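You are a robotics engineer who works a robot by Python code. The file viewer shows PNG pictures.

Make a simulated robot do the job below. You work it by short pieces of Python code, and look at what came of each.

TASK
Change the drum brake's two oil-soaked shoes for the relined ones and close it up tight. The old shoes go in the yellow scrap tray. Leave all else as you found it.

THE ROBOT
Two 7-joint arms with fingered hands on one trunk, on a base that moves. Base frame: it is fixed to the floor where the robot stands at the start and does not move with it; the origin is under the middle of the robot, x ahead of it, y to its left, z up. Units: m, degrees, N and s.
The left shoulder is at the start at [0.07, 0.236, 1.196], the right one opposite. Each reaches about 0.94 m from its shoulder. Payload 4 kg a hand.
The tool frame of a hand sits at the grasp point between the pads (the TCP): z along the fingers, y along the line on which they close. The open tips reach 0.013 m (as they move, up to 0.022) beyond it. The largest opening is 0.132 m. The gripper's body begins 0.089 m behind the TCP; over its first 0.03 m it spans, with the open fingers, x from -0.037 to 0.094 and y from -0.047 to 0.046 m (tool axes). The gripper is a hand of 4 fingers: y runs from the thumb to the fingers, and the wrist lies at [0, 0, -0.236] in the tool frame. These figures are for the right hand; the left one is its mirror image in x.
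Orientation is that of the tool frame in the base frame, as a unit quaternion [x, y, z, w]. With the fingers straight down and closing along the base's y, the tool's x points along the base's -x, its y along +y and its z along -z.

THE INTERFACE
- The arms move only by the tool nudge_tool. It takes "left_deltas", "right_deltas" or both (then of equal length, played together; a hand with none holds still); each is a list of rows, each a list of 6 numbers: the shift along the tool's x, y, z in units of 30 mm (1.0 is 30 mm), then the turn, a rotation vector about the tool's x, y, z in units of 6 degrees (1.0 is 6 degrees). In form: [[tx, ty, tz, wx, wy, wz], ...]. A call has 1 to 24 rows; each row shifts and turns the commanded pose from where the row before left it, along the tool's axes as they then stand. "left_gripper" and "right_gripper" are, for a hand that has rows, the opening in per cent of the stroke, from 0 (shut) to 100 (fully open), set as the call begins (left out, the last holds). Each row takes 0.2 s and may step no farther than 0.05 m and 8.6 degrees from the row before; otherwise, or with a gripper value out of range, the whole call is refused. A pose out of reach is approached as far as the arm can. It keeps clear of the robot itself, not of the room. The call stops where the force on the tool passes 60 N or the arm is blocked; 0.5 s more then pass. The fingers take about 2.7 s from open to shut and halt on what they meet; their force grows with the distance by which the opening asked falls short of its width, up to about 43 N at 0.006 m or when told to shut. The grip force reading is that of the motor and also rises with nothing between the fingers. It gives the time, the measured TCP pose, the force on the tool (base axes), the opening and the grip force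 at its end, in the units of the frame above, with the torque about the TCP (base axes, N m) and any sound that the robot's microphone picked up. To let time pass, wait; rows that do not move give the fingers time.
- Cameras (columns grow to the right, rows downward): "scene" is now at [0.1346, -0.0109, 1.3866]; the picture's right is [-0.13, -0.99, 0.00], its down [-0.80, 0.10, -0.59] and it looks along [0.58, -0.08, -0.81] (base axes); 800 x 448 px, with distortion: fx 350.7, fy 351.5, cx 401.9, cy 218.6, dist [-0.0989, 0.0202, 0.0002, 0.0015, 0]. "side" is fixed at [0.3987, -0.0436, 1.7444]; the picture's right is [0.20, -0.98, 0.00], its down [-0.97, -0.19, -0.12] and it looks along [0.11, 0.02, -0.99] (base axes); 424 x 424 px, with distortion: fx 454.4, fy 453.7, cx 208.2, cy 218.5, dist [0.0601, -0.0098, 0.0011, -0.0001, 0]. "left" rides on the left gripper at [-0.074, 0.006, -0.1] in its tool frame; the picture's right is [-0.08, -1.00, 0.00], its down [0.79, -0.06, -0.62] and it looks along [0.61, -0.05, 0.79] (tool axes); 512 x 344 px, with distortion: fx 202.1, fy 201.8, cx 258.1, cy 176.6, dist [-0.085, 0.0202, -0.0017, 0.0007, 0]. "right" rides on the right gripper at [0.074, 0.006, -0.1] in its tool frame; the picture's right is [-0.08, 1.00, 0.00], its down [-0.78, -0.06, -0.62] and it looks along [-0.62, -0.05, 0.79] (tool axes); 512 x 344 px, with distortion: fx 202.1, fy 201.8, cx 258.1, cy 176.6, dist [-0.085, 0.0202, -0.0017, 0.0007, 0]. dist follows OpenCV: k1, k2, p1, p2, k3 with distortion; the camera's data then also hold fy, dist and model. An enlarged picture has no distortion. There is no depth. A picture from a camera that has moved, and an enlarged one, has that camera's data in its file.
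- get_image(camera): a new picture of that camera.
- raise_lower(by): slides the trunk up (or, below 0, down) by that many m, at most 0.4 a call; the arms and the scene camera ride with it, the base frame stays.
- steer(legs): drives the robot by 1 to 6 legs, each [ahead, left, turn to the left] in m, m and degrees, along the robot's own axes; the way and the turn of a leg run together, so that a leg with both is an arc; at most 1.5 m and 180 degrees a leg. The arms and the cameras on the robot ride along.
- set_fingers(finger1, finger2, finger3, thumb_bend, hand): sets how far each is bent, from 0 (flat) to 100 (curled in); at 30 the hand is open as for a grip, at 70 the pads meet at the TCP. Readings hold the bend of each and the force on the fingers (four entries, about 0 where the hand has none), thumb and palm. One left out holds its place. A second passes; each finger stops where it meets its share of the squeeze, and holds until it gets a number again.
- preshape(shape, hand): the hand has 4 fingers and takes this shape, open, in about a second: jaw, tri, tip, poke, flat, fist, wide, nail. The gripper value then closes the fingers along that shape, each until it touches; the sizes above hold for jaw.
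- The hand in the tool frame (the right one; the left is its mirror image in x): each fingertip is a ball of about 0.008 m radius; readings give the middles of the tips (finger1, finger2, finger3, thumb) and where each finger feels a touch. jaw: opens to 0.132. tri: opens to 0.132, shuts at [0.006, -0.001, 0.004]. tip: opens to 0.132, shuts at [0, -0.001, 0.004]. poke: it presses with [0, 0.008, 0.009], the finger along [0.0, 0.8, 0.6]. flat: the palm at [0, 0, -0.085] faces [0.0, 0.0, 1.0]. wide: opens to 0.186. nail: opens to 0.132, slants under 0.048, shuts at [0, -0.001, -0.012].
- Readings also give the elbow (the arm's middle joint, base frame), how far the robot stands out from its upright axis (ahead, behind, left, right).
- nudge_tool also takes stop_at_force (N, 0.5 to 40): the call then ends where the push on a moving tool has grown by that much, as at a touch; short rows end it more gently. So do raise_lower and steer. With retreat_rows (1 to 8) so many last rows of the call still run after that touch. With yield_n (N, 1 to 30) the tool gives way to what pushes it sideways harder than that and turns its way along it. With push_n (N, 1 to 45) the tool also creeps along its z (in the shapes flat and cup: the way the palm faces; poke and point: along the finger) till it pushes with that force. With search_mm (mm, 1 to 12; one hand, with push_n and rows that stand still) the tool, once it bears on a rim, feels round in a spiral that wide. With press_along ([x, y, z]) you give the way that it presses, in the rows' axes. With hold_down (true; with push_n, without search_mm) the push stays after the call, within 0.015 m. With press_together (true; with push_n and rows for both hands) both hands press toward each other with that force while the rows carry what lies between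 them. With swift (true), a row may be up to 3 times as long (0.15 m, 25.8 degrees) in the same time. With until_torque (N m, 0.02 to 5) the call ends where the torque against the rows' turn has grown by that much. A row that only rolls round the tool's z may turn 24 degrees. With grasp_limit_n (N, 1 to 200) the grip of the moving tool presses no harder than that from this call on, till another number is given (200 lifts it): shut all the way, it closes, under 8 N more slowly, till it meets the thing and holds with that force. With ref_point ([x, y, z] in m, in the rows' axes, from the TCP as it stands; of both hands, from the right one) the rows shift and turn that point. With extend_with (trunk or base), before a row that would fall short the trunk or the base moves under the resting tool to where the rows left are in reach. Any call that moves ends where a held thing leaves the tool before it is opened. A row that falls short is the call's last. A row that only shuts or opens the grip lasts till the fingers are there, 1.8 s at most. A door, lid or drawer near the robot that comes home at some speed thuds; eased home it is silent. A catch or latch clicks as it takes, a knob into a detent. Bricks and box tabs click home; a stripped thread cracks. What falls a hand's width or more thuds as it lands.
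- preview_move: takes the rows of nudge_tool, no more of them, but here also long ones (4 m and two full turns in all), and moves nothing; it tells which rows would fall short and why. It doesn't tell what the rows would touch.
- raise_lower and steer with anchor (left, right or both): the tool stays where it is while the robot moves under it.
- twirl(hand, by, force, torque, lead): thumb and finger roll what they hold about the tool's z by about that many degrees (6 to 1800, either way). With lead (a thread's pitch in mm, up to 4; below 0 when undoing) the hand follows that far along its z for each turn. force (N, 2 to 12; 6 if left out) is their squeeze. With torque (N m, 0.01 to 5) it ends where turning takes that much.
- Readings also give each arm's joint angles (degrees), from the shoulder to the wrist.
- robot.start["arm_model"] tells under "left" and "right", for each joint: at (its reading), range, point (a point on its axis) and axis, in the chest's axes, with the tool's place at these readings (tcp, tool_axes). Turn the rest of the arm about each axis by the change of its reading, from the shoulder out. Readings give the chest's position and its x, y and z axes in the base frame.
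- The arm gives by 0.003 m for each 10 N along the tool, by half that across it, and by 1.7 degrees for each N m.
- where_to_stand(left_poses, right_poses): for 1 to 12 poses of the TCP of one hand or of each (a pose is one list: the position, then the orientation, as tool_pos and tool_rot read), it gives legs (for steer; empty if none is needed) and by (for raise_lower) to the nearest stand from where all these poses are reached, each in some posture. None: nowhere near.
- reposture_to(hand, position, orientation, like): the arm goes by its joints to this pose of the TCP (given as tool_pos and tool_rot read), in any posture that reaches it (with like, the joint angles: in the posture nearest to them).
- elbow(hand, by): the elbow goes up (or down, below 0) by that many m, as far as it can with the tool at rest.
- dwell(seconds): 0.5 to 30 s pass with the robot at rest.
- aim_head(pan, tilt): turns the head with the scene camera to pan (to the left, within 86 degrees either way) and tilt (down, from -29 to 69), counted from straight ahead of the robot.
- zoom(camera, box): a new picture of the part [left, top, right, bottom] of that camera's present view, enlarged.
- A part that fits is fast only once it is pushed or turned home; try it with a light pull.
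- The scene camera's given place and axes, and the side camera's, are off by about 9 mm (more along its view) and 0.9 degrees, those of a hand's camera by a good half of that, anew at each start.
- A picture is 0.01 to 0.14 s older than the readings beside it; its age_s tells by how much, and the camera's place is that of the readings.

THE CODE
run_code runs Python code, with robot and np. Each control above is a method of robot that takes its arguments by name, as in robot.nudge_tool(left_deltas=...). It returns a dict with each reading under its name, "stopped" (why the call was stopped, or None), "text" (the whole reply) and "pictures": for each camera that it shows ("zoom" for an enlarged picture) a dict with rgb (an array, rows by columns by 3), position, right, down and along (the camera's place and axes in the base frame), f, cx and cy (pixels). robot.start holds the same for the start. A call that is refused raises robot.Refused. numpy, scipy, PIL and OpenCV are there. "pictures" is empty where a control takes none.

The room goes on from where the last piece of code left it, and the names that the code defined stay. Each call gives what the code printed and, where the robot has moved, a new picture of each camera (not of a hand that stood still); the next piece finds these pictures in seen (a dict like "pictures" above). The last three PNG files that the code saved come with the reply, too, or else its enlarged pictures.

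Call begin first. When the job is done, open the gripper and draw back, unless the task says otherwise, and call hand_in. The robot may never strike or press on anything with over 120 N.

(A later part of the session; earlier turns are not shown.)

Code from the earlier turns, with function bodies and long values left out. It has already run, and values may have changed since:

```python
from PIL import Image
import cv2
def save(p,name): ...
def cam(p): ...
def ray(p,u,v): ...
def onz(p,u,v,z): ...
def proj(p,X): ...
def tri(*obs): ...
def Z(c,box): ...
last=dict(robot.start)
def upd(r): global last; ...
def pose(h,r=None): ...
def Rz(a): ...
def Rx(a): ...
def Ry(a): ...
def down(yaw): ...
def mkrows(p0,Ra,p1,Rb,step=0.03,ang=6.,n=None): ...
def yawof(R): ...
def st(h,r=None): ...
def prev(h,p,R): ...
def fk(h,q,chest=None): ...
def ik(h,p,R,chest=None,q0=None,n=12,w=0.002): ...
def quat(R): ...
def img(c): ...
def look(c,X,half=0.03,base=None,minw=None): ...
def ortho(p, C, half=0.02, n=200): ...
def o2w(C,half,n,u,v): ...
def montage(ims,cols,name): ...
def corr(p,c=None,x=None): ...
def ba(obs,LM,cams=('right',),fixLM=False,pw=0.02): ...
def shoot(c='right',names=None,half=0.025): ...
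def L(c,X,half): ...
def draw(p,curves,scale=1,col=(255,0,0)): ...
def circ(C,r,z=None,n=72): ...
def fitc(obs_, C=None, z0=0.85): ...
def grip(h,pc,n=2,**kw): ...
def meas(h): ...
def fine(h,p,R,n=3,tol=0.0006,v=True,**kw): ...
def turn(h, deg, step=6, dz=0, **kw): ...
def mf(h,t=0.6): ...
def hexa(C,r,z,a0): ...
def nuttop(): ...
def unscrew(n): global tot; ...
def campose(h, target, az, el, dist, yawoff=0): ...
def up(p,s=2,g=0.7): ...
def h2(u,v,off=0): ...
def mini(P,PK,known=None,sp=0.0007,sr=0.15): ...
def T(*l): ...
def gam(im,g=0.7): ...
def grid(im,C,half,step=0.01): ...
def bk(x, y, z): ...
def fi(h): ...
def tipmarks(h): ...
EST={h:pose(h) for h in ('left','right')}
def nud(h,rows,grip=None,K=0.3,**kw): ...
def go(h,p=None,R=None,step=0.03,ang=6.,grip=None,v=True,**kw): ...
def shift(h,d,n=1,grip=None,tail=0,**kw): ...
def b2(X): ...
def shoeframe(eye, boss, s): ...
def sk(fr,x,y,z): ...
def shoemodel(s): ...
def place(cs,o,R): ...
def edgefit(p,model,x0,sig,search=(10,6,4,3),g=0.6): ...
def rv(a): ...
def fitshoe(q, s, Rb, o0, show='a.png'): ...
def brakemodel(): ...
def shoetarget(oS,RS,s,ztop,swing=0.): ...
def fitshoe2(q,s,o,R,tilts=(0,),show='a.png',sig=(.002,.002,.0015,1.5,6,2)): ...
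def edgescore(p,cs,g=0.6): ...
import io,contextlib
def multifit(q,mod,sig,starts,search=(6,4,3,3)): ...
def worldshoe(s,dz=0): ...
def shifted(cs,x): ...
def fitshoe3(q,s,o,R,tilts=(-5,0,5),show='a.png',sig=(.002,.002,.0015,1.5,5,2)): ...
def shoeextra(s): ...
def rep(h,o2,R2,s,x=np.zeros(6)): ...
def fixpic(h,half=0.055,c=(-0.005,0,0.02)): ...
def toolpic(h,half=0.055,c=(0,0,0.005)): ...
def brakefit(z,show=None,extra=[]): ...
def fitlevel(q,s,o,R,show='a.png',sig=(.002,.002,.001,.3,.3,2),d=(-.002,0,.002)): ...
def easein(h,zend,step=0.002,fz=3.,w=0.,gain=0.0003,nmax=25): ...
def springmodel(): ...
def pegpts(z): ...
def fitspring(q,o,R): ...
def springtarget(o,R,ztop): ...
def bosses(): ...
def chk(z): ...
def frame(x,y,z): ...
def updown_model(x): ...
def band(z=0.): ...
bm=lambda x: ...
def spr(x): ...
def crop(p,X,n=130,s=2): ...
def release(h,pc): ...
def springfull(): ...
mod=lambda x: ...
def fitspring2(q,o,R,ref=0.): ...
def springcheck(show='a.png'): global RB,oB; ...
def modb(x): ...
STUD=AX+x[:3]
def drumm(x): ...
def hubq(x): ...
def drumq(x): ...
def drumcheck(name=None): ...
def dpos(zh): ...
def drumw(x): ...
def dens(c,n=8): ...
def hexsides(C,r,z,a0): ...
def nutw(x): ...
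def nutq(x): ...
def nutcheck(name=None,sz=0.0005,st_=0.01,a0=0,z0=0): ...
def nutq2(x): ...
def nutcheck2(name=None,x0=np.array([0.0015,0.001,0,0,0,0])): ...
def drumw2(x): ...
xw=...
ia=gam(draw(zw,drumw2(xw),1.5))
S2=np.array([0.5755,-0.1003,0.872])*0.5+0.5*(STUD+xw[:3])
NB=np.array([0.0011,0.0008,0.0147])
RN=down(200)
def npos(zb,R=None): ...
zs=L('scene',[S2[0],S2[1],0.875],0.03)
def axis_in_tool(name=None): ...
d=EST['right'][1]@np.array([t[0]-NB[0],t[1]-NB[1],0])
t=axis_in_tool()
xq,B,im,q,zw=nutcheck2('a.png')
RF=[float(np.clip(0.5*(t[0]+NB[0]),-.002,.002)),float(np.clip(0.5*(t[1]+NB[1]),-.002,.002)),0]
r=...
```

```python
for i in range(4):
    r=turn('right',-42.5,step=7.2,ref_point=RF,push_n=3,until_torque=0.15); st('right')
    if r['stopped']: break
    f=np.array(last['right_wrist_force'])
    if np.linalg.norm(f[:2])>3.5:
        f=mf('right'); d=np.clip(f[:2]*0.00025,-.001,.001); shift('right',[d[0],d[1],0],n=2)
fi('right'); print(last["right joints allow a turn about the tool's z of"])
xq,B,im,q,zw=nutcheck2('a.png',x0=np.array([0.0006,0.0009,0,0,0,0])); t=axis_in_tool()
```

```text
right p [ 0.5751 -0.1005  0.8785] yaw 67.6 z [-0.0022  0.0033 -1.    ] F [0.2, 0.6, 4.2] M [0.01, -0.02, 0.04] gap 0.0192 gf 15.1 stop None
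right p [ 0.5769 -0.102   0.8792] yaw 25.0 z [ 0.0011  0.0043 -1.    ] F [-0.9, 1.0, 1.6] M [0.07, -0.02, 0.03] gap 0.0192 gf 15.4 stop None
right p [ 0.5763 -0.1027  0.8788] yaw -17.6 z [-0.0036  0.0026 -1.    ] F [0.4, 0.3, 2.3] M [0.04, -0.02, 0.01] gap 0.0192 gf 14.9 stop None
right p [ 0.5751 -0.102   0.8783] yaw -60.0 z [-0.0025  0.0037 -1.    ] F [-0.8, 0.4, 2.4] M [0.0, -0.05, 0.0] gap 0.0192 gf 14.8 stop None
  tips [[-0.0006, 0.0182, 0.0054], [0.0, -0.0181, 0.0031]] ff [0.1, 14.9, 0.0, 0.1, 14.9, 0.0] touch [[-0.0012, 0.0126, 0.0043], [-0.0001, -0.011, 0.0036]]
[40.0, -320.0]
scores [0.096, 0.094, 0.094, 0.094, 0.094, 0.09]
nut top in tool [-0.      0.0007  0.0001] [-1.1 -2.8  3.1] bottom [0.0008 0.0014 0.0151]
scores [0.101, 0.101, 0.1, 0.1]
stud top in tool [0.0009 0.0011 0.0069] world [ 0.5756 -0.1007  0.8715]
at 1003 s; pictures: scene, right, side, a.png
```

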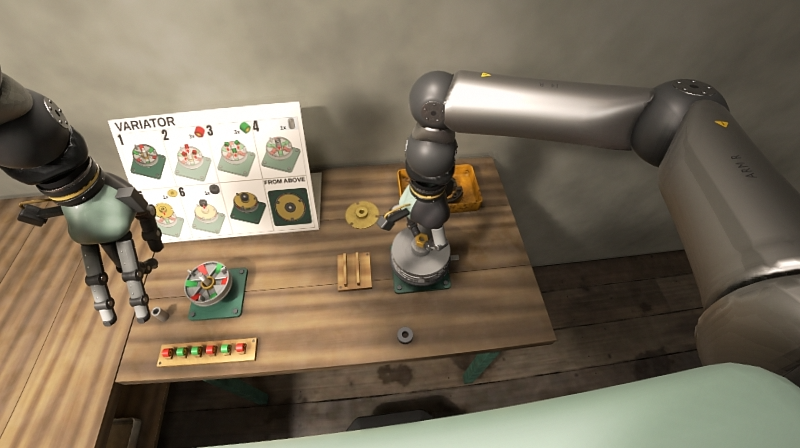

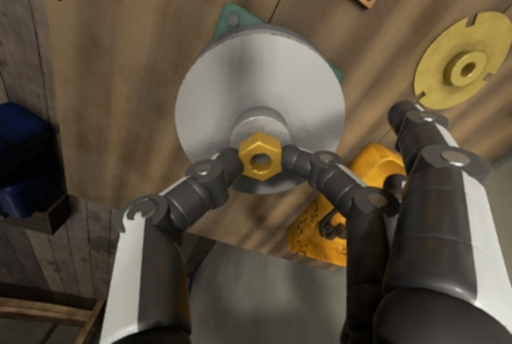

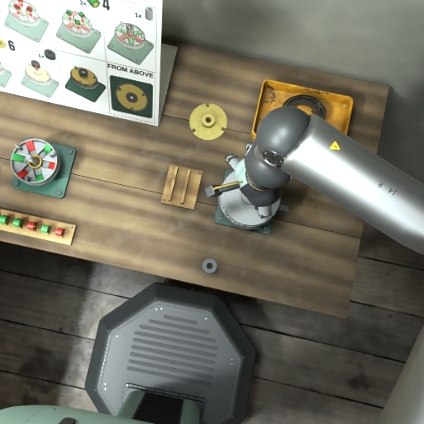

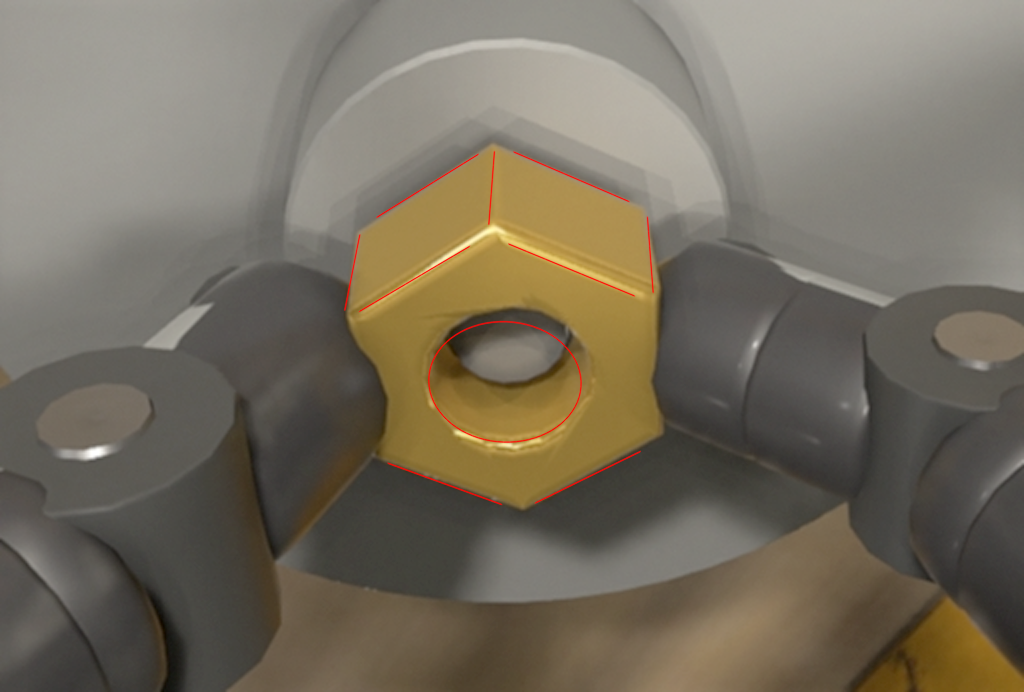

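```python
SC=np.array([0.5754,-0.1006]); RF=[0.0003,0.0003,0]
TOT=260.
def regrip(yaw,z,lim=15,op=32):
    release('right',op)
    y0=yawof(EST['right'][1]); 
    if y0<-100: y0+=360
    n=max(1,int(np.ceil(abs(yaw-y0)/90)))
    for k in range(1,n+1):
        R=down(y0+(yaw-y0)*k/n); go('right',np.array([SC[0],SC[1],z])-R@np.array(RF),R,ang=8.4,v=False)
    meas('right')
    go('right',np.array([SC[0],SC[1],z])-R@np.array(RF),R,v=False)
    meas('right'); st('right')
    grip('right',0,4,grasp_limit_n=lim); f=mf('right',0.8); st('right'); fi('right')
    if np.linalg.norm(f[:2])>2.0:
        d=np.clip(f[:2]*0.0003,-.0012,.0012); shift('right',[d[0],d[1],0],n=2); print('nulled',mf('right'))
def stroke(deg,tq=0.12,part=60,push=2.5,step=7.5):
    global TOT
    done=0
    while done<deg-0.1:
        d=min(part,deg-done); y0=yawof(pose('right')[1])
        r=turn('right',-d,step=step,ref_point=RF,push_n=push,until_torque=tq); st('right')
        dy=(y0-yawof(pose('right')[1])+30)%360-30; TOT+=dy; done+=d
        if r['stopped']: print('TOT',TOT); return r
        f=np.array(last['right_wrist_force'])
        if np.linalg.norm(f[:2])>3.5:
            f=mf('right'); dd=np.clip(f[:2]*0.00025,-.001,.001); shift('right',[dd[0],dd[1],0],n=2)
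    print('TOT',TOT); return r
regrip(180,0.8772)
xq,B,im,q,zw=nutcheck2('a.png',x0=np.array([0.0003,0.0003,-0.001,0,0,0]))
```

```text
released 0.0417 [0.1, 0.1, 0.1, 0.0, 0.0, 0.1]
right p [ 0.576  -0.1022  0.8762] yaw 180.0 z [ 0.004  0.    -1.   ] F [0.3, 0.5, -0.2] M [0.0, -0.01, 0.01] gap 0.0417 gf 0.0 stop None
right p [ 0.576  -0.1024  0.8757] yaw 180.0 z [ 0.002  0.    -1.   ] F [-0.7, -1.3, -1.2] M [0.02, 0.01, -0.02] gap 0.0201 gf 14.8 stop None
  tips [[0.0004, 0.017, 0.0058], [-0.0006, -0.0196, 0.0038]] ff [0.0, 13.9, 0.0, 0.0, 13.3, 0.0] touch [[0.0001, 0.0121, 0.0054], [-0.0005, -0.0122, 0.003]]
scores [0.1, 0.091, 0.091, 0.091, 0.082, 0.076]
nut top in tool [ 0.0012  0.0007 -0.0047] [-1.2  0.6 -3.4] bottom [0.0003 0.0005 0.0102]
at 1017 s; pictures: scene, right, side, a.png
```

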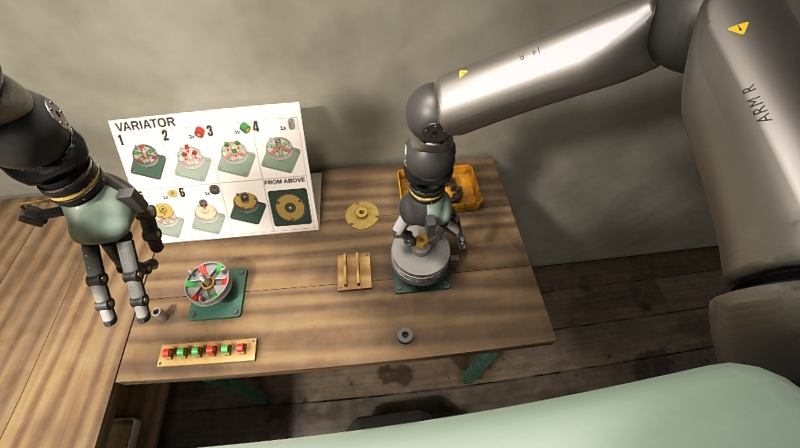

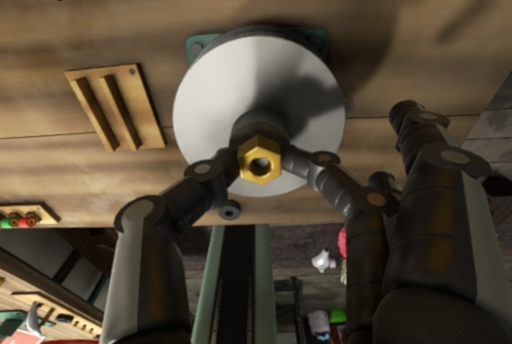

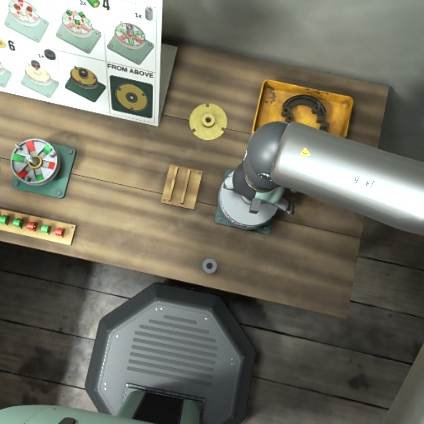

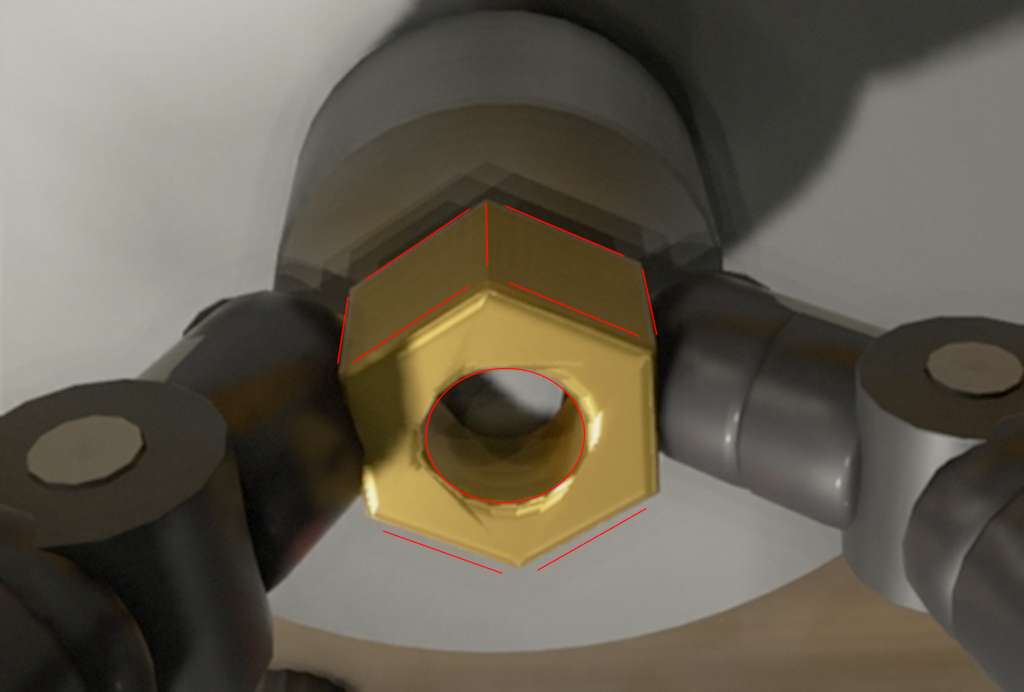

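```python
r=stroke(240); fi('right')
if not r['stopped']:
    regrip(180,0.8768)
    xq,B,im,q,zw=nutcheck2('a.png',x0=np.array([0.0003,0.0003,-0.001,0,0,0]))
```

```text
right p [ 0.5754 -0.0998  0.8748] yaw 119.9 z [ 0.0027  0.0007 -1.    ] F [0.2, 0.4, 3.1] M [-0.05, 0.01, 0.03] gap 0.0201 gf 15.2 stop None
right p [ 0.5756 -0.0999  0.8745] yaw 59.8 z [-0.0035 -0.002  -1.    ] F [1.2, 0.2, 2.8] M [0.05, 0.01, 0.02] gap 0.0201 gf 14.6 stop None
right p [ 0.5752 -0.1006  0.8748] yaw -0.1 z [ 0.004 -0.    -1.   ] F [0.3, 1.3, 2.1] M [0.04, 0.0, 0.02] gap 0.0201 gf 14.8 stop None
right p [ 0.5751 -0.1007  0.8745] yaw -60.0 z [ 0.0052 -0.003  -1.    ] F [1.5, -0.1, 2.0] M [0.02, -0.02, 0.02] gap 0.0201 gf 15.1 stop None
TOT 500.0019021662701
  tips [[0.0004, 0.017, 0.0058], [-0.0006, -0.0196, 0.0038]] ff [0.0, 14.9, 0.0, 0.0, 14.2, 0.1] touch [[-0.0004, 0.0121, 0.0044], [-0.0003, -0.0118, 0.0029]]
released 0.0436 [0.1, 0.0, 0.0, 0.0, 0.0, 0.0]
right p [ 0.5747 -0.1004  0.8763] yaw 179.7 z [ 0.     0.004 -1.   ] F [-0.1, -0.1, -0.1] M [0.01, 0.02, 0.04] gap 0.0436 gf 0.1 stop None
right p [ 0.5754 -0.1013  0.8753] yaw 179.7 z [ 0.     0.004 -1.   ] F [0.3, -0.5, 0.1] M [-0.01, 0.02, 0.0] gap 0.0221 gf 14.4 stop None
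  tips [[-0.0004, 0.0169, 0.0048], [-0.0002, -0.0188, 0.0033]] ff [0.0, 12.3, 0.1, 0.1, 11.6, 0.1] touch [[0.0005, 0.0123, 0.0058], [-0.0003, -0.0117, 0.0027]]
scores [0.096, 0.096, 0.094, 0.089, 0.08, 0.077]
nut top in tool [-0.0003  0.0007 -0.0032] [-2.2  0.1  0.7] bottom [-0.0001  0.0007  0.0118]
at 1041 s; pictures: scene, side, a.png
```

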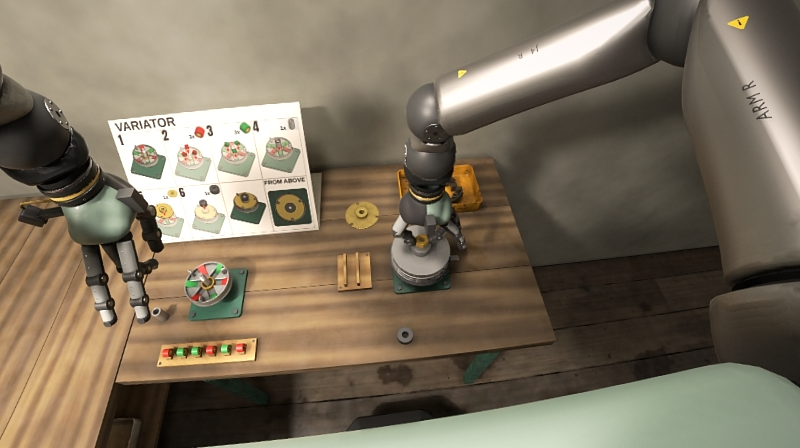

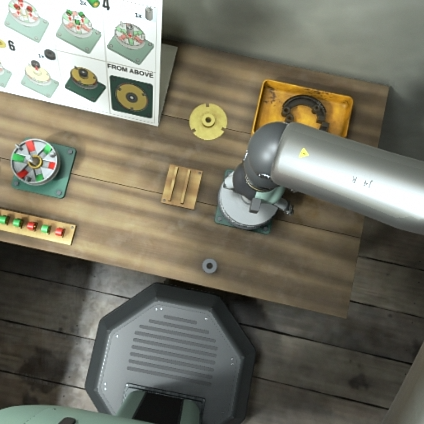

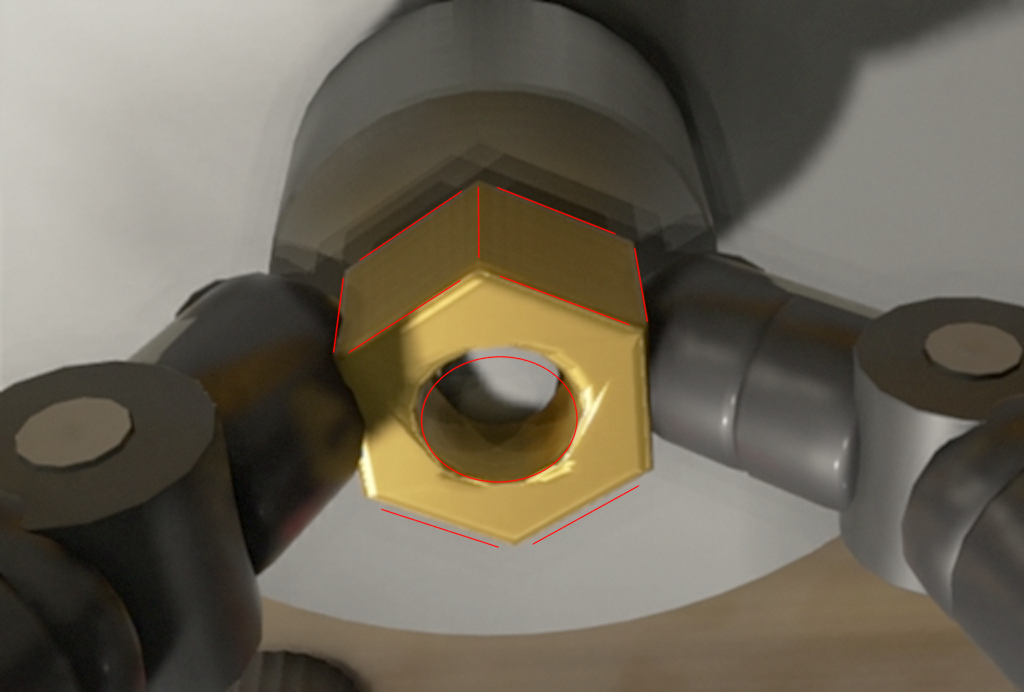

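```python
r=stroke(240); fi('right')
if not r['stopped']:
    regrip(180,0.8763)
    r=stroke(240); fi('right')
if not r['stopped']:
    regrip(180,0.8758)
xq,B,im,q,zw=nutcheck2('a.png',x0=np.array([0.0003,0.0003,-0.001,0,0,0]))
```

```text
right p [ 0.5763 -0.1013  0.8746] yaw 120.2 z [-0.0037 -0.0025 -1.    ] F [0.0, -2.3, 2.0] M [0.01, 0.0, 0.02] gap 0.0221 gf 14.7 stop None
right p [ 0.5762 -0.1015  0.8743] yaw 60.0 z [ 0.0015  0.0055 -1.    ] F [-2.8, -1.6, 1.9] M [0.02, -0.01, 0.05] gap 0.0222 gf 14.9 stop None
right p [ 0.5759 -0.1015  0.8741] yaw -0.2 z [ 0.002  0.002 -1.   ] F [-3.2, -0.1, 1.8] M [0.0, 0.01, 0.05] gap 0.0222 gf 15.2 stop None
right p [ 0.5757 -0.101   0.8745] yaw -60.0 z [-0.0045  0.0003 -1.    ] F [-3.7, 0.1, 2.6] M [-0.02, 0.03, 0.01] gap 0.0224 gf 14.7 stop None
TOT 739.6598489158098
  tips [[-0.0001, 0.0171, 0.0042], [0.0004, -0.0195, 0.0029]] ff [0.1, 13.2, 0.0, 0.0, 14.2, 0.1] touch [[-0.0002, 0.0121, 0.0039], [0.0001, -0.0119, 0.0029]]
released 0.0414 [0.0, 0.0, 0.1, 0.0, 0.1, 0.0]
right p [ 0.5756 -0.0999  0.8759] yaw 179.9 z [ 0.006 -0.002 -1.   ] F [-1.0, 0.2, -1.2] M [0.01, 0.01, 0.01] gap 0.0415 gf 0.1 stop None
right p [ 0.5763 -0.101   0.8763] yaw 179.9 z [ 0.006 -0.004 -1.   ] F [0.5, -1.5, -0.6] M [-0.02, -0.03, -0.04] gap 0.0183 gf 15.4 stop None
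  tips [[-0.0002, 0.0178, 0.0053], [0.0004, -0.018, 0.0036]] ff [0.0, 14.6, 0.0, 0.1, 13.7, 0.1] touch [[0.0001, 0.0127, 0.0053], [-0.0004, -0.0106, 0.0032]]
right p [ 0.575  -0.0999  0.8742] yaw 119.8 z [-0.0027 -0.0007 -1.    ] F [0.4, -1.0, 2.6] M [-0.06, 0.02, 0.01] gap 0.0181 gf 15.0 stop None
right p [ 0.5751 -0.1003  0.874 ] yaw 59.7 z [-0.001   0.0017 -1.    ] F [1.1, -2.0, 2.7] M [-0.01, 0.0, 0.02] gap 0.0181 gf 14.7 stop None
right p [ 0.576  -0.1005  0.8743] yaw -0.2 z [ 0.002  0.004 -1.   ] F [0.4, -3.0, 3.1] M [-0.02, -0.01, -0.01] gap 0.018 gf 15.1 stop None
right p [ 0.5752 -0.1022  0.874 ] yaw -60.4 z [ 0.0037  0.0025 -1.    ] F [0.4, -3.1, 3.5] M [0.0, -0.02, 0.03] gap 0.0176 gf 15.3 stop None
TOT 979.9021581308906
  tips [[0.0002, 0.0171, 0.0051], [0.0, -0.0185, 0.0035]] ff [0.0, 15.5, 0.0, 0.0, 15.8, 0.0] touch [[0.0006, 0.0129, 0.0056], [0.0002, -0.0122, 0.0032]]
released 0.0436 [0.0, 0.0, 0.0, 0.0, 0.0, 0.1]
right p [ 0.5744 -0.1011  0.8756] yaw 179.8 z [-0.002 -0.002 -1.   ] F [0.8, 0.1, -0.1] M [-0.01, -0.02, -0.01] gap 0.0436 gf 0.0 stop None
right p [ 0.5746 -0.1012  0.8753] yaw 179.8 z [-0.004 -0.002 -1.   ] F [-2.3, -1.1, 0.4] M [-0.01, 0.03, 0.01] gap 0.0203 gf 15.0 stop None
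  tips [[0.0003, 0.0181, 0.0051], [-0.0002, -0.0171, 0.0037]] ff [0.1, 13.3, 0.1, 0.1, 13.8, 0.0] touch [[0.0003, 0.013, 0.0054], [-0.0002, -0.0105, 0.003]]
nulled [-1.13  0.21  0.02]
scores [0.095, 0.095, 0.095, 0.092, 0.09, 0.085]
nut top in tool [ 0.0011  0.0018 -0.0008] [-2.8  0.3  1. ] bottom [0.0013 0.0017 0.0142]
at 1088 s; pictures: scene, side, a.png
```

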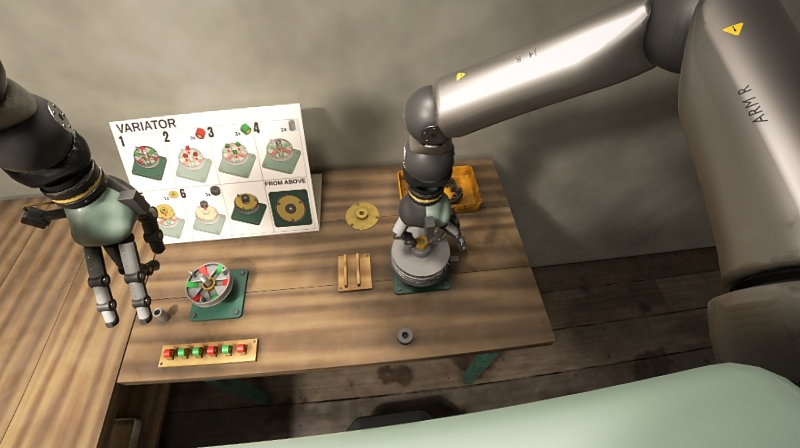

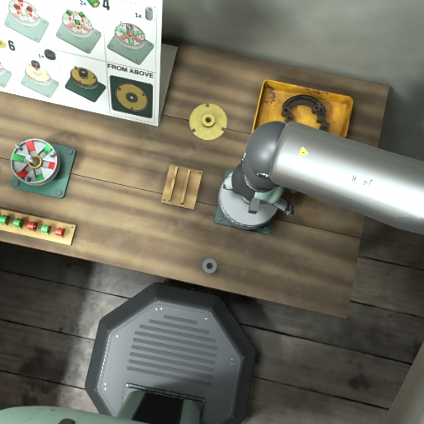

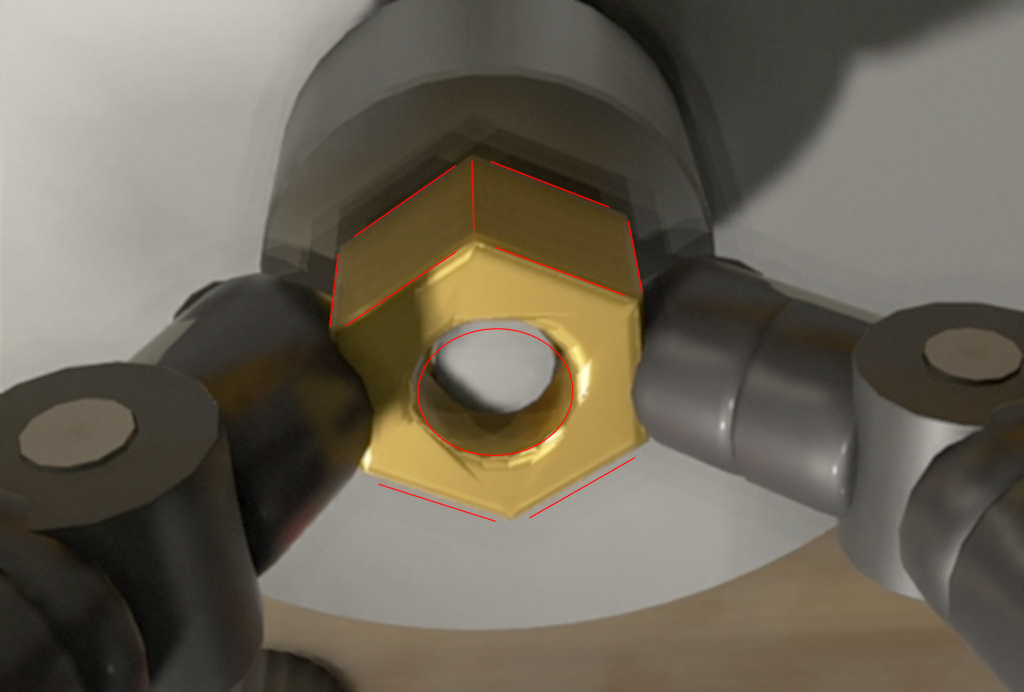

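```python
def stroke2(deg,tq=0.10,part=60,step=6,dz=-0.0002):
    global TOT
    done=0
    while done<deg-0.1:
        d=min(part,deg-done); y0=yawof(pose('right')[1])
        r=turn('right',-d,step=step,dz=dz*d/60,ref_point=RF,until_torque=tq); st('right')
        dy=(y0-yawof(pose('right')[1])+30)%360-30; TOT+=dy; done+=d
        if r['stopped'] or last['right_moment'][2]>0.13: print('TOT',TOT); r['stopped']=r['stopped'] or 'torque'; return r
        f=np.array(last['right_wrist_force'])
        if np.linalg.norm(f)>3.5:
            f=mf('right'); dd=np.clip(f*0.00025,-.001,.001); shift('right',dd,n=2)
    print('TOT',TOT); return r
r=stroke2(240); fi('right')
if not r['stopped']:
    regrip(180,0.8752)
    r=stroke2(240); fi('right')
xq,B,im,q,zw=nutcheck2('a.png',x0=np.array([0.0003,0.0003,0,0,0,0]))
```

```text
right p [ 0.5768 -0.0997  0.8768] yaw 120.0 z [ 0.0017 -0.001  -1.    ] F [2.5, 0.9, -0.1] M [0.03, 0.0, 0.0] gap 0.0199 gf 15.2 stop None
right p [ 0.5762 -0.1011  0.8763] yaw 59.6 z [ 0.0047 -0.0042 -1.    ] F [5.2, 0.3, -0.3] M [-0.04, -0.07, 0.02] gap 0.0194 gf 14.9 stop None
right p [ 0.5763 -0.1012  0.8758] yaw 0.0 z [ 0.002 -0.002 -1.   ] F [2.3, -2.9, 1.4] M [0.01, -0.01, 0.0] gap 0.0193 gf 15.0 stop None
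right p [ 0.5756 -0.102   0.8752] yaw -59.7 z [-0.0045  0.0003 -1.    ] F [-0.9, -3.4, 0.0] M [-0.01, 0.0, 0.01] gap 0.0193 gf 14.8 stop None
TOT 1219.4186522565558
  tips [[0.0003, 0.0181, 0.0051], [0.0, -0.0174, 0.0028]] ff [0.1, 13.6, 0.0, 0.1, 15.2, 0.0] touch [[0.0002, 0.0126, 0.0049], [-0.0004, -0.011, 0.0026]]
released 0.0441 [0.0, 0.0, 0.1, 0.0, 0.0, 0.0]
right p [ 0.5744 -0.1009  0.8743] yaw 179.7 z [-0.    -0.002 -1.   ] F [-0.3, 0.4, 0.1] M [0.01, -0.02, -0.01] gap 0.0441 gf 0.0 stop None
right p [ 0.5743 -0.1006  0.8748] yaw 179.7 z [-0.    -0.002 -1.   ] F [0.7, -2.8, -0.3] M [-0.02, 0.02, 0.02] gap 0.0216 gf 15.1 stop None
  tips [[-0.0004, 0.018, 0.0045], [-0.0002, -0.0178, 0.0029]] ff [0.1, 14.0, 0.0, 0.0, 12.0, 0.0] touch [[-0.0003, 0.0131, 0.0048], [0.0001, -0.01, 0.0028]]
right p [ 0.5749 -0.0995  0.8748] yaw 120.0 z [-0.0027 -0.0007 -1.    ] F [0.6, 0.5, -3.3] M [-0.01, 0.01, 0.0] gap 0.0212 gf 14.9 stop None
right p [ 0.5754 -0.0997  0.8749] yaw 59.6 z [ 0.0007  0.0027 -1.    ] F [2.9, 0.1, -3.1] M [0.03, -0.01, 0.03] gap 0.021 gf 15.4 stop None
right p [ 0.5761 -0.1011  0.8756] yaw -0.0 z [-0.002 -0.002 -1.   ] F [1.5, -0.6, 0.2] M [0.03, -0.01, 0.0] gap 0.0206 gf 14.7 stop None
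right p [ 0.5763 -0.1018  0.8753] yaw -60.5 z [ 0.0027  0.0007 -1.    ] F [-0.5, -2.4, -0.4] M [-0.01, 0.01, 0.06] gap 0.0206 gf 14.6 stop None
TOT 1459.5872985635042
  tips [[-0.0006, 0.0182, 0.0057], [-0.0003, -0.0179, 0.0026]] ff [0.1, 12.6, 0.1, 0.0, 14.2, 0.1] touch [[-0.0006, 0.0121, 0.0053], [0.001, -0.0121, 0.0031]]
scores [0.097, 0.097, 0.096, 0.095, 0.094, 0.089]
nut top in tool [-0.0001  0.0012  0.0022] [-4.5  3.1 -1.7] bottom [-0.0006  0.0004  0.0171]
at 1127 s; pictures: scene, right, side, a.png
```

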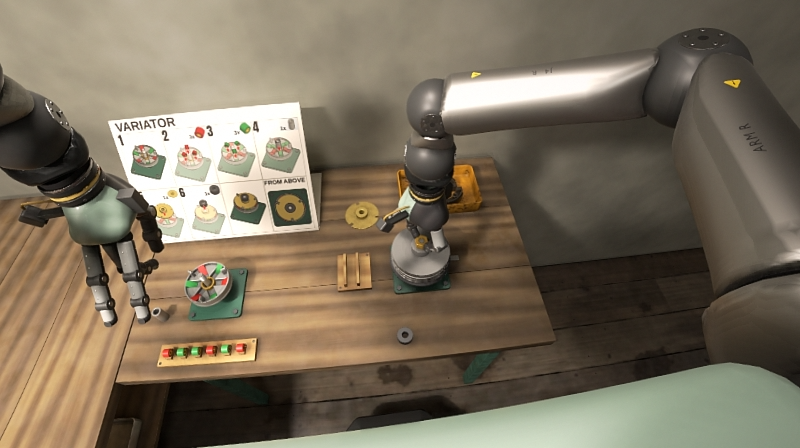

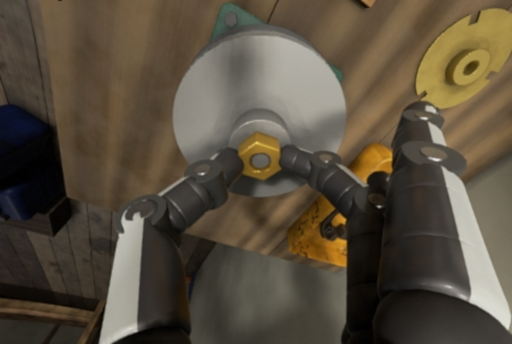

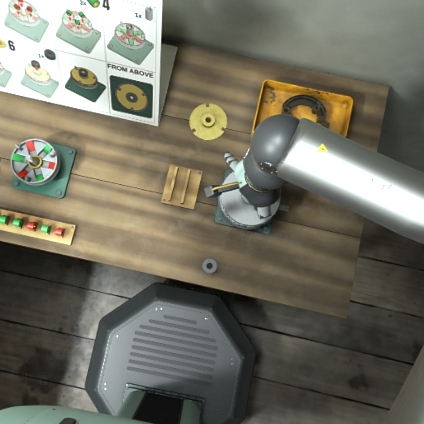

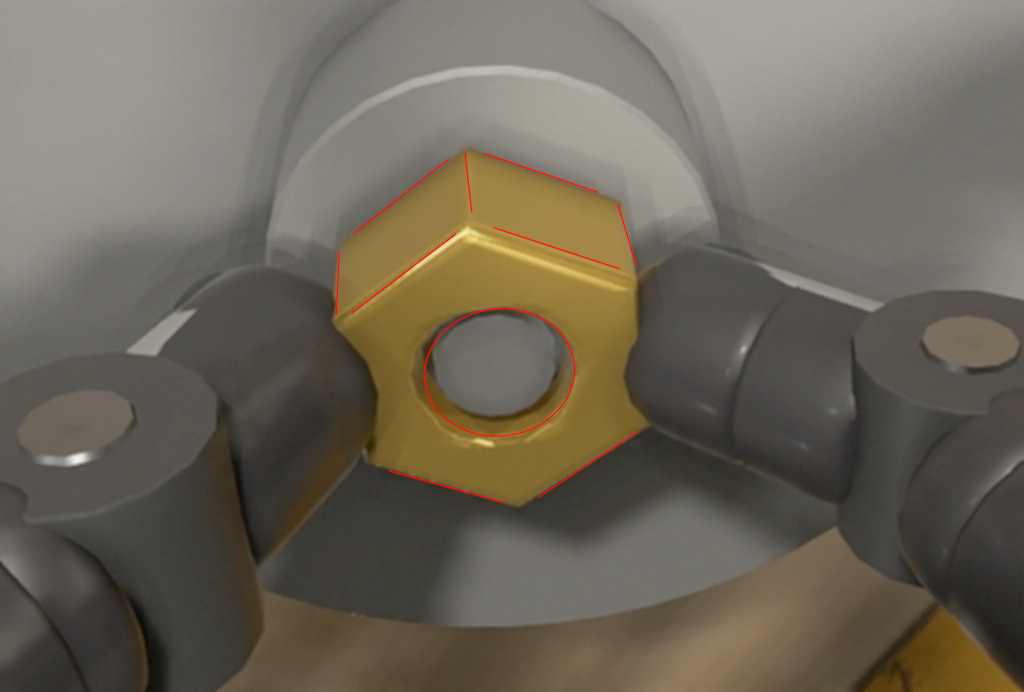

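```python
regrip(183,0.8746,lim=18)
xq,B,im,q,zw=nutcheck2('a.png',x0=np.array([0.0003,0.0003,0,0,0,0]))
r=stroke2(180,tq=0.10,part=45,step=3.75,dz=-0.0001); fi('right'); print(r['text'][-500:])
print(mf('right'),last['right_moment'])
xq,B,im,q,zw=nutcheck2('b.png',x0=np.array([0.0003,0.0003,0,0,0,0]))
```

```text
released 0.0426 [0.0, 0.1, 0.0, 0.1, 0.0, 0.1]
right p [ 0.5758 -0.1007  0.8744] yaw -177.0 z [ 0.004   0.0001 -1.    ] F [0.9, 0.0, -0.6] M [-0.01, 0.0, -0.03] gap 0.0426 gf 0.1 stop None
right p [ 0.5759 -0.1003  0.8743] yaw -177.0 z [ 0.004   0.0001 -1.    ] F [0.6, -1.1, 0.2] M [-0.02, 0.01, 0.02] gap 0.02 gf 17.5 stop None
  tips [[-0.0003, 0.0176, 0.0053], [-0.0003, -0.0178, 0.0027]] ff [0.0, 16.3, 0.0, 0.1, 16.0, 0.1] touch [[0.0002, 0.0128, 0.0051], [0.0002, -0.0108, 0.003]]
scores [0.107, 0.106, 0.104, 0.103, 0.102, 0.088]
nut top in tool [-0.0013  0.0013  0.0015] [-1.2  1.1  1.5] bottom [-0.0009  0.001   0.0165]
right p [ 0.576  -0.1003  0.8742] yaw 169.1 z [-0.0002 -0.002  -1.    ] F [-0.3, -0.6, 0.5] M [-0.01, -0.02, 0.09] gap 0.0199 gf 18.3 stop stopped in row 5 (right hand): the torque grew by the amount asked; the commanded pose is now the measured one
TOT 1473.4738468428968
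  tips [[-0.0003, 0.0176, 0.0053], [-0.0003, -0.0178, 0.0027]] ff [0.1, 17.0, 0.1, 0.1, 16.4, 0.0] touch [[0.0004, 0.0132, 0.0054], [-0.0001, -0.0109, 0.0032]]

right_elbow: [0.4793, -0.3212, 1.3384]
right joints allow a turn about the tool's z of: [270.0, -90.0]
trunk travel left (down, up): [-0.765, 0.175]
robot x, y, heading: [0.0803, 0.0111, -0.1]
stands out: [0.595, 0.288, 0.604, 0.407]
chest position: [0.0841, 0.0116, 1.2851]
chest axes: [[1.0, -0.0001, -0.0036], [0.0001, 1.0, -0.0008], [0.0036, 0.0008, 1.0]]
head pan, tilt: [-7.4, 53.9]
stopped in row 5 (right hand): the torque grew by the amount asked; the commanded pose is now the measured one
[ 0.43 -0.44 -0.31] [-0.03, -0.03, 0.11]
scores [0.111, 0.111, 0.11, 0.107, 0.106, 0.097]
nut top in tool [-0.0014  0.0016  0.0016] [-3.2  2.7  2. ] bottom [-0.0009  0.0009  0.0166]
at 1145 s; pictures: scene, right, side, a.png, b.png
```

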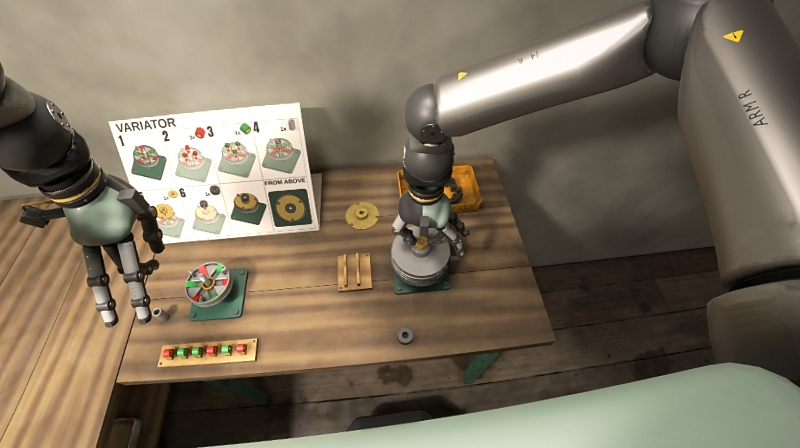

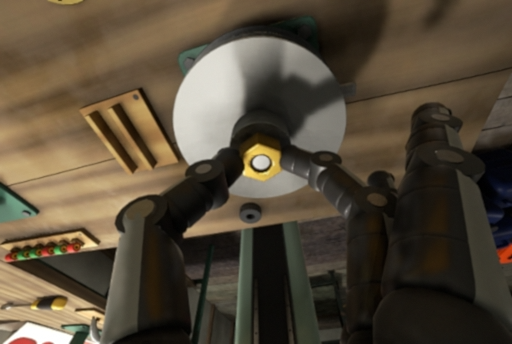

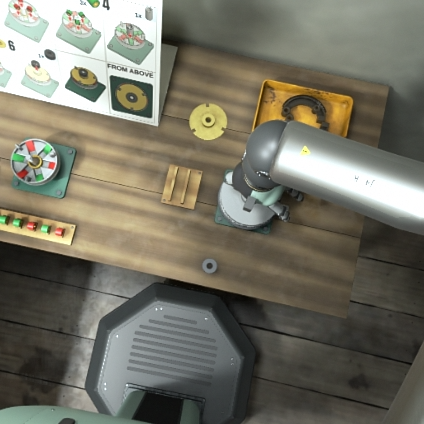

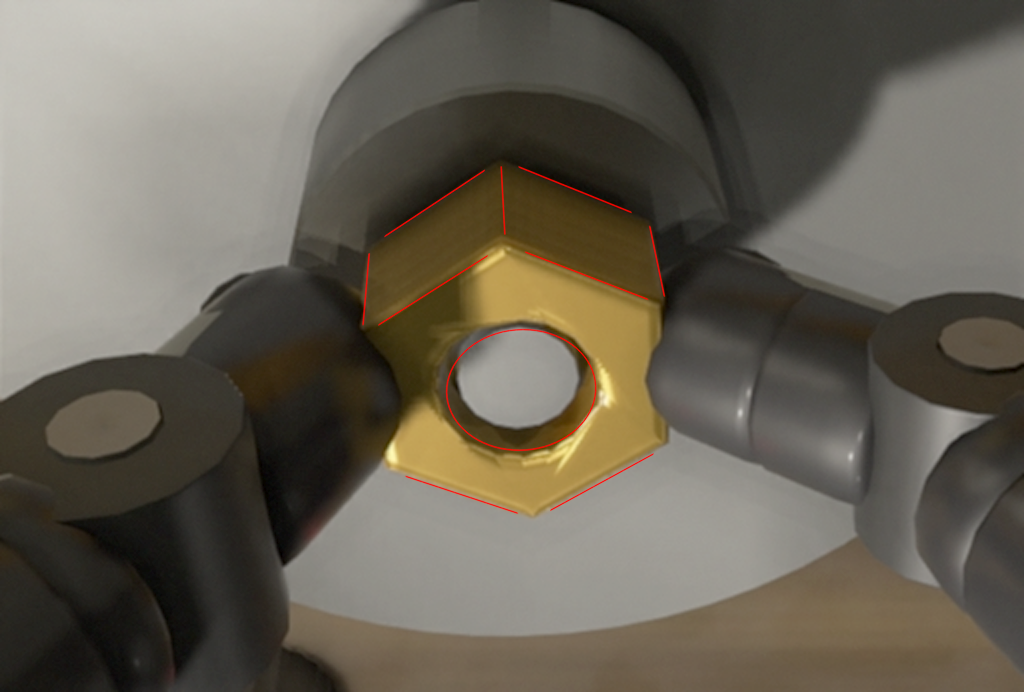

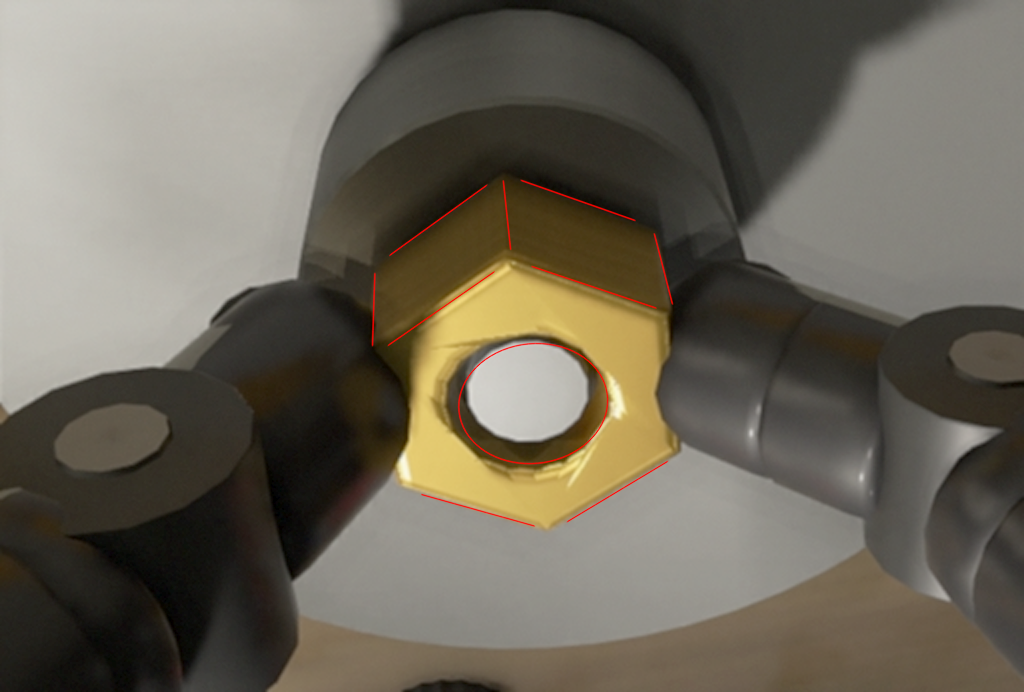

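```python
def tq(n=3):
    v=[]
    for i in range(n): meas('right'); v.append(last['right_moment'][2])
    return float(np.mean(v))
LOG=[]
def snug(n,d=4,tmax=0.3):
    for i in range(n):
        r=turn('right',-d,step=2,ref_point=RF,until_torque=0.15)
        T=tq(2); y=yawof(pose('right')[1])
        with contextlib.redirect_stdout(io.StringIO()):
            xq,B,im,q,zw=nutcheck2('a.png',x0=np.array([-0.001,0.001,0.0015,LOG[-1][3] if LOG else -3,0,0]))
        LOG.append((y,T,y-xq[3],xq[3]))
        print('tool %.1f T %.3f nut %.1f lag %.1f'%LOG[-1],'F',last['right_wrist_force'],'ff',last['right_finger forces'],r['stopped'],[l for l in r['text'].split('\n') if 'sound' in l.lower() or 'heard' in l.lower()])
        if T>tmax or abs(xq[3])>14 or r['stopped']: break
snug(6)
```

```text
tool 165.6 T 0.170 nut 169.9 lag -4.2 F [0.8, 0.6, -0.8] ff [0.0, 17.4, 0.0, 0.0, 17.4, 0.0] None []
tool 161.6 T 0.165 nut 166.4 lag -4.8 F [1.6, 0.2, -0.4] ff [0.0, 17.7, 0.1, 0.0, 17.3, 0.0] None []
tool 157.5 T 0.180 nut 163.6 lag -6.1 F [0.7, -0.3, 0.4] ff [0.0, 17.8, 0.0, 0.0, 17.8, 0.0] None []
tool 153.5 T 0.175 nut 159.8 lag -6.3 F [0.9, 1.3, 0.3] ff [0.0, 17.8, 0.0, 0.1, 18.0, 0.1] None []
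tool 149.6 T 0.230 nut 157.2 lag -7.6 F [-0.3, -2.4, 0.1] ff [0.0, 19.2, 0.0, 0.1, 16.9, 0.1] None []
tool 145.8 T 0.245 nut 153.4 lag -7.6 F [1.4, -2.1, -0.2] ff [0.0, 19.5, 0.1, 0.1, 17.4, 0.0] None []
at 1158 s; pictures: scene, right, side, a.png
```

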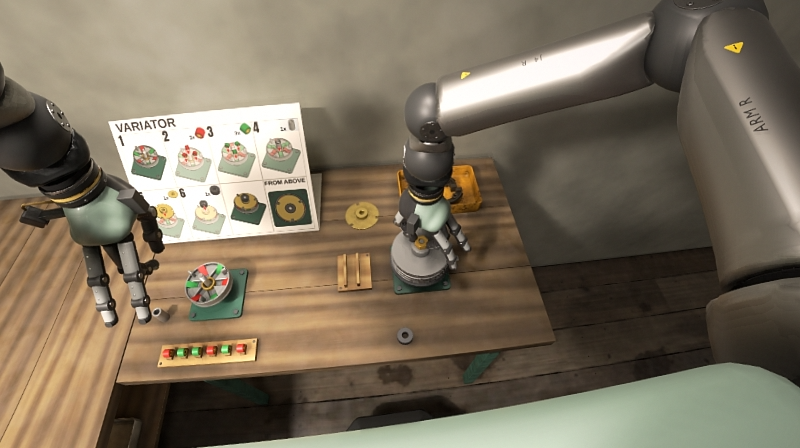

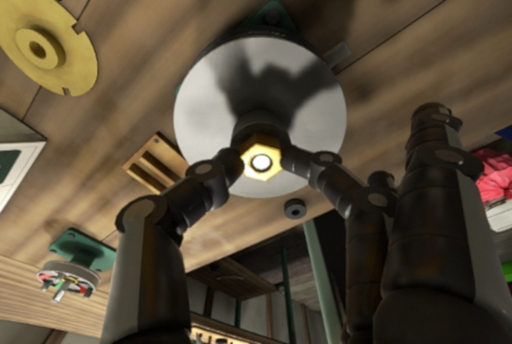

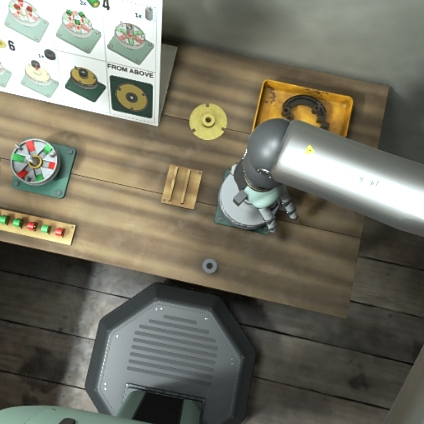

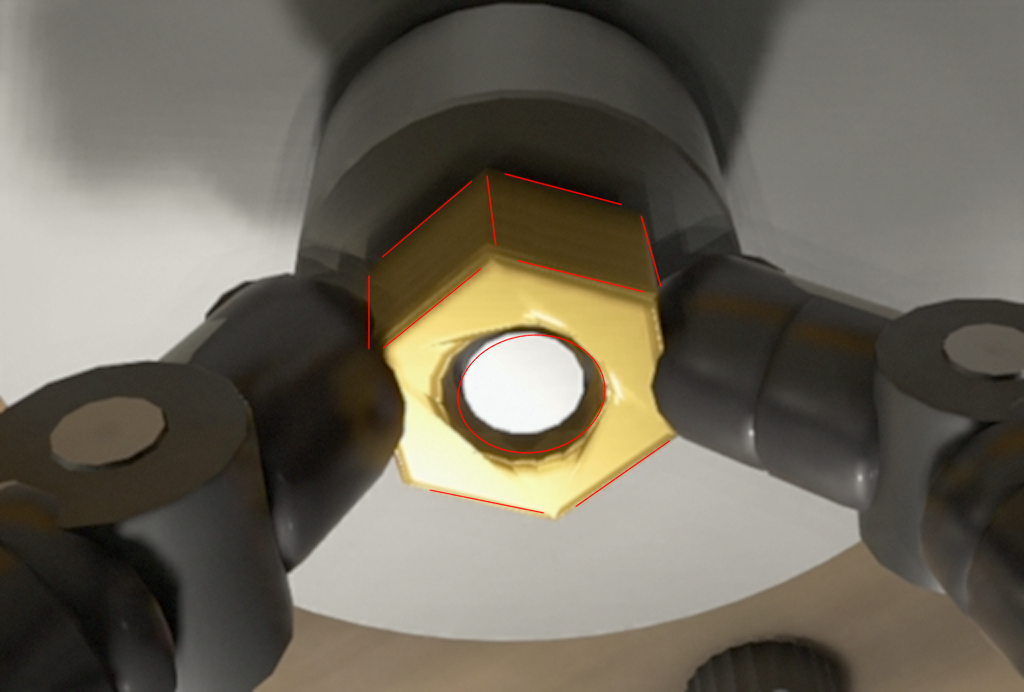

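```python
def step_(d):
    r=turn('right',-d,step=2,ref_point=RF,until_torque=0.3)
    T=tq(3); y=yawof(pose('right')[1])
    with contextlib.redirect_stdout(io.StringIO()):
        xq,B,im,q,zw=nutcheck2('a.png',x0=np.array([-0.001,0.001,0.0015,LOG[-1][3]-0.7*d,0,0]))
    LOG.append((y,T,y-xq[3],xq[3]))
    print('tool %.1f T %.3f nut %.1f lag %.1f'%LOG[-1],'F',last['right_wrist_force'],'ff',last['right_finger forces'],r['stopped'])
    return T
for i in range(6):
    T=step_(-3)
    if T<-0.17 or LOG[-1][2]>157.5: break
```

```text
tool 148.2 T 0.107 nut 153.7 lag -5.5 F [-0.2, -1.9, -0.5] ff [0.0, 18.6, 0.0, 0.1, 16.0, 0.1] None
tool 151.0 T 0.007 nut 153.4 lag -2.3 F [-0.6, -4.2, -0.5] ff [0.0, 18.0, 0.1, 0.0, 15.6, 0.1] None
tool 154.1 T -0.083 nut 154.4 lag -0.3 F [0.6, -1.1, 0.2] ff [0.0, 17.2, 0.0, 0.0, 16.7, 0.0] None
tool 157.0 T -0.197 nut 154.8 lag 2.2 F [0.1, 0.7, 0.3] ff [0.0, 17.2, 0.0, 0.0, 17.6, 0.0] None
at 1169 s; pictures: scene, right, side, a.png
```

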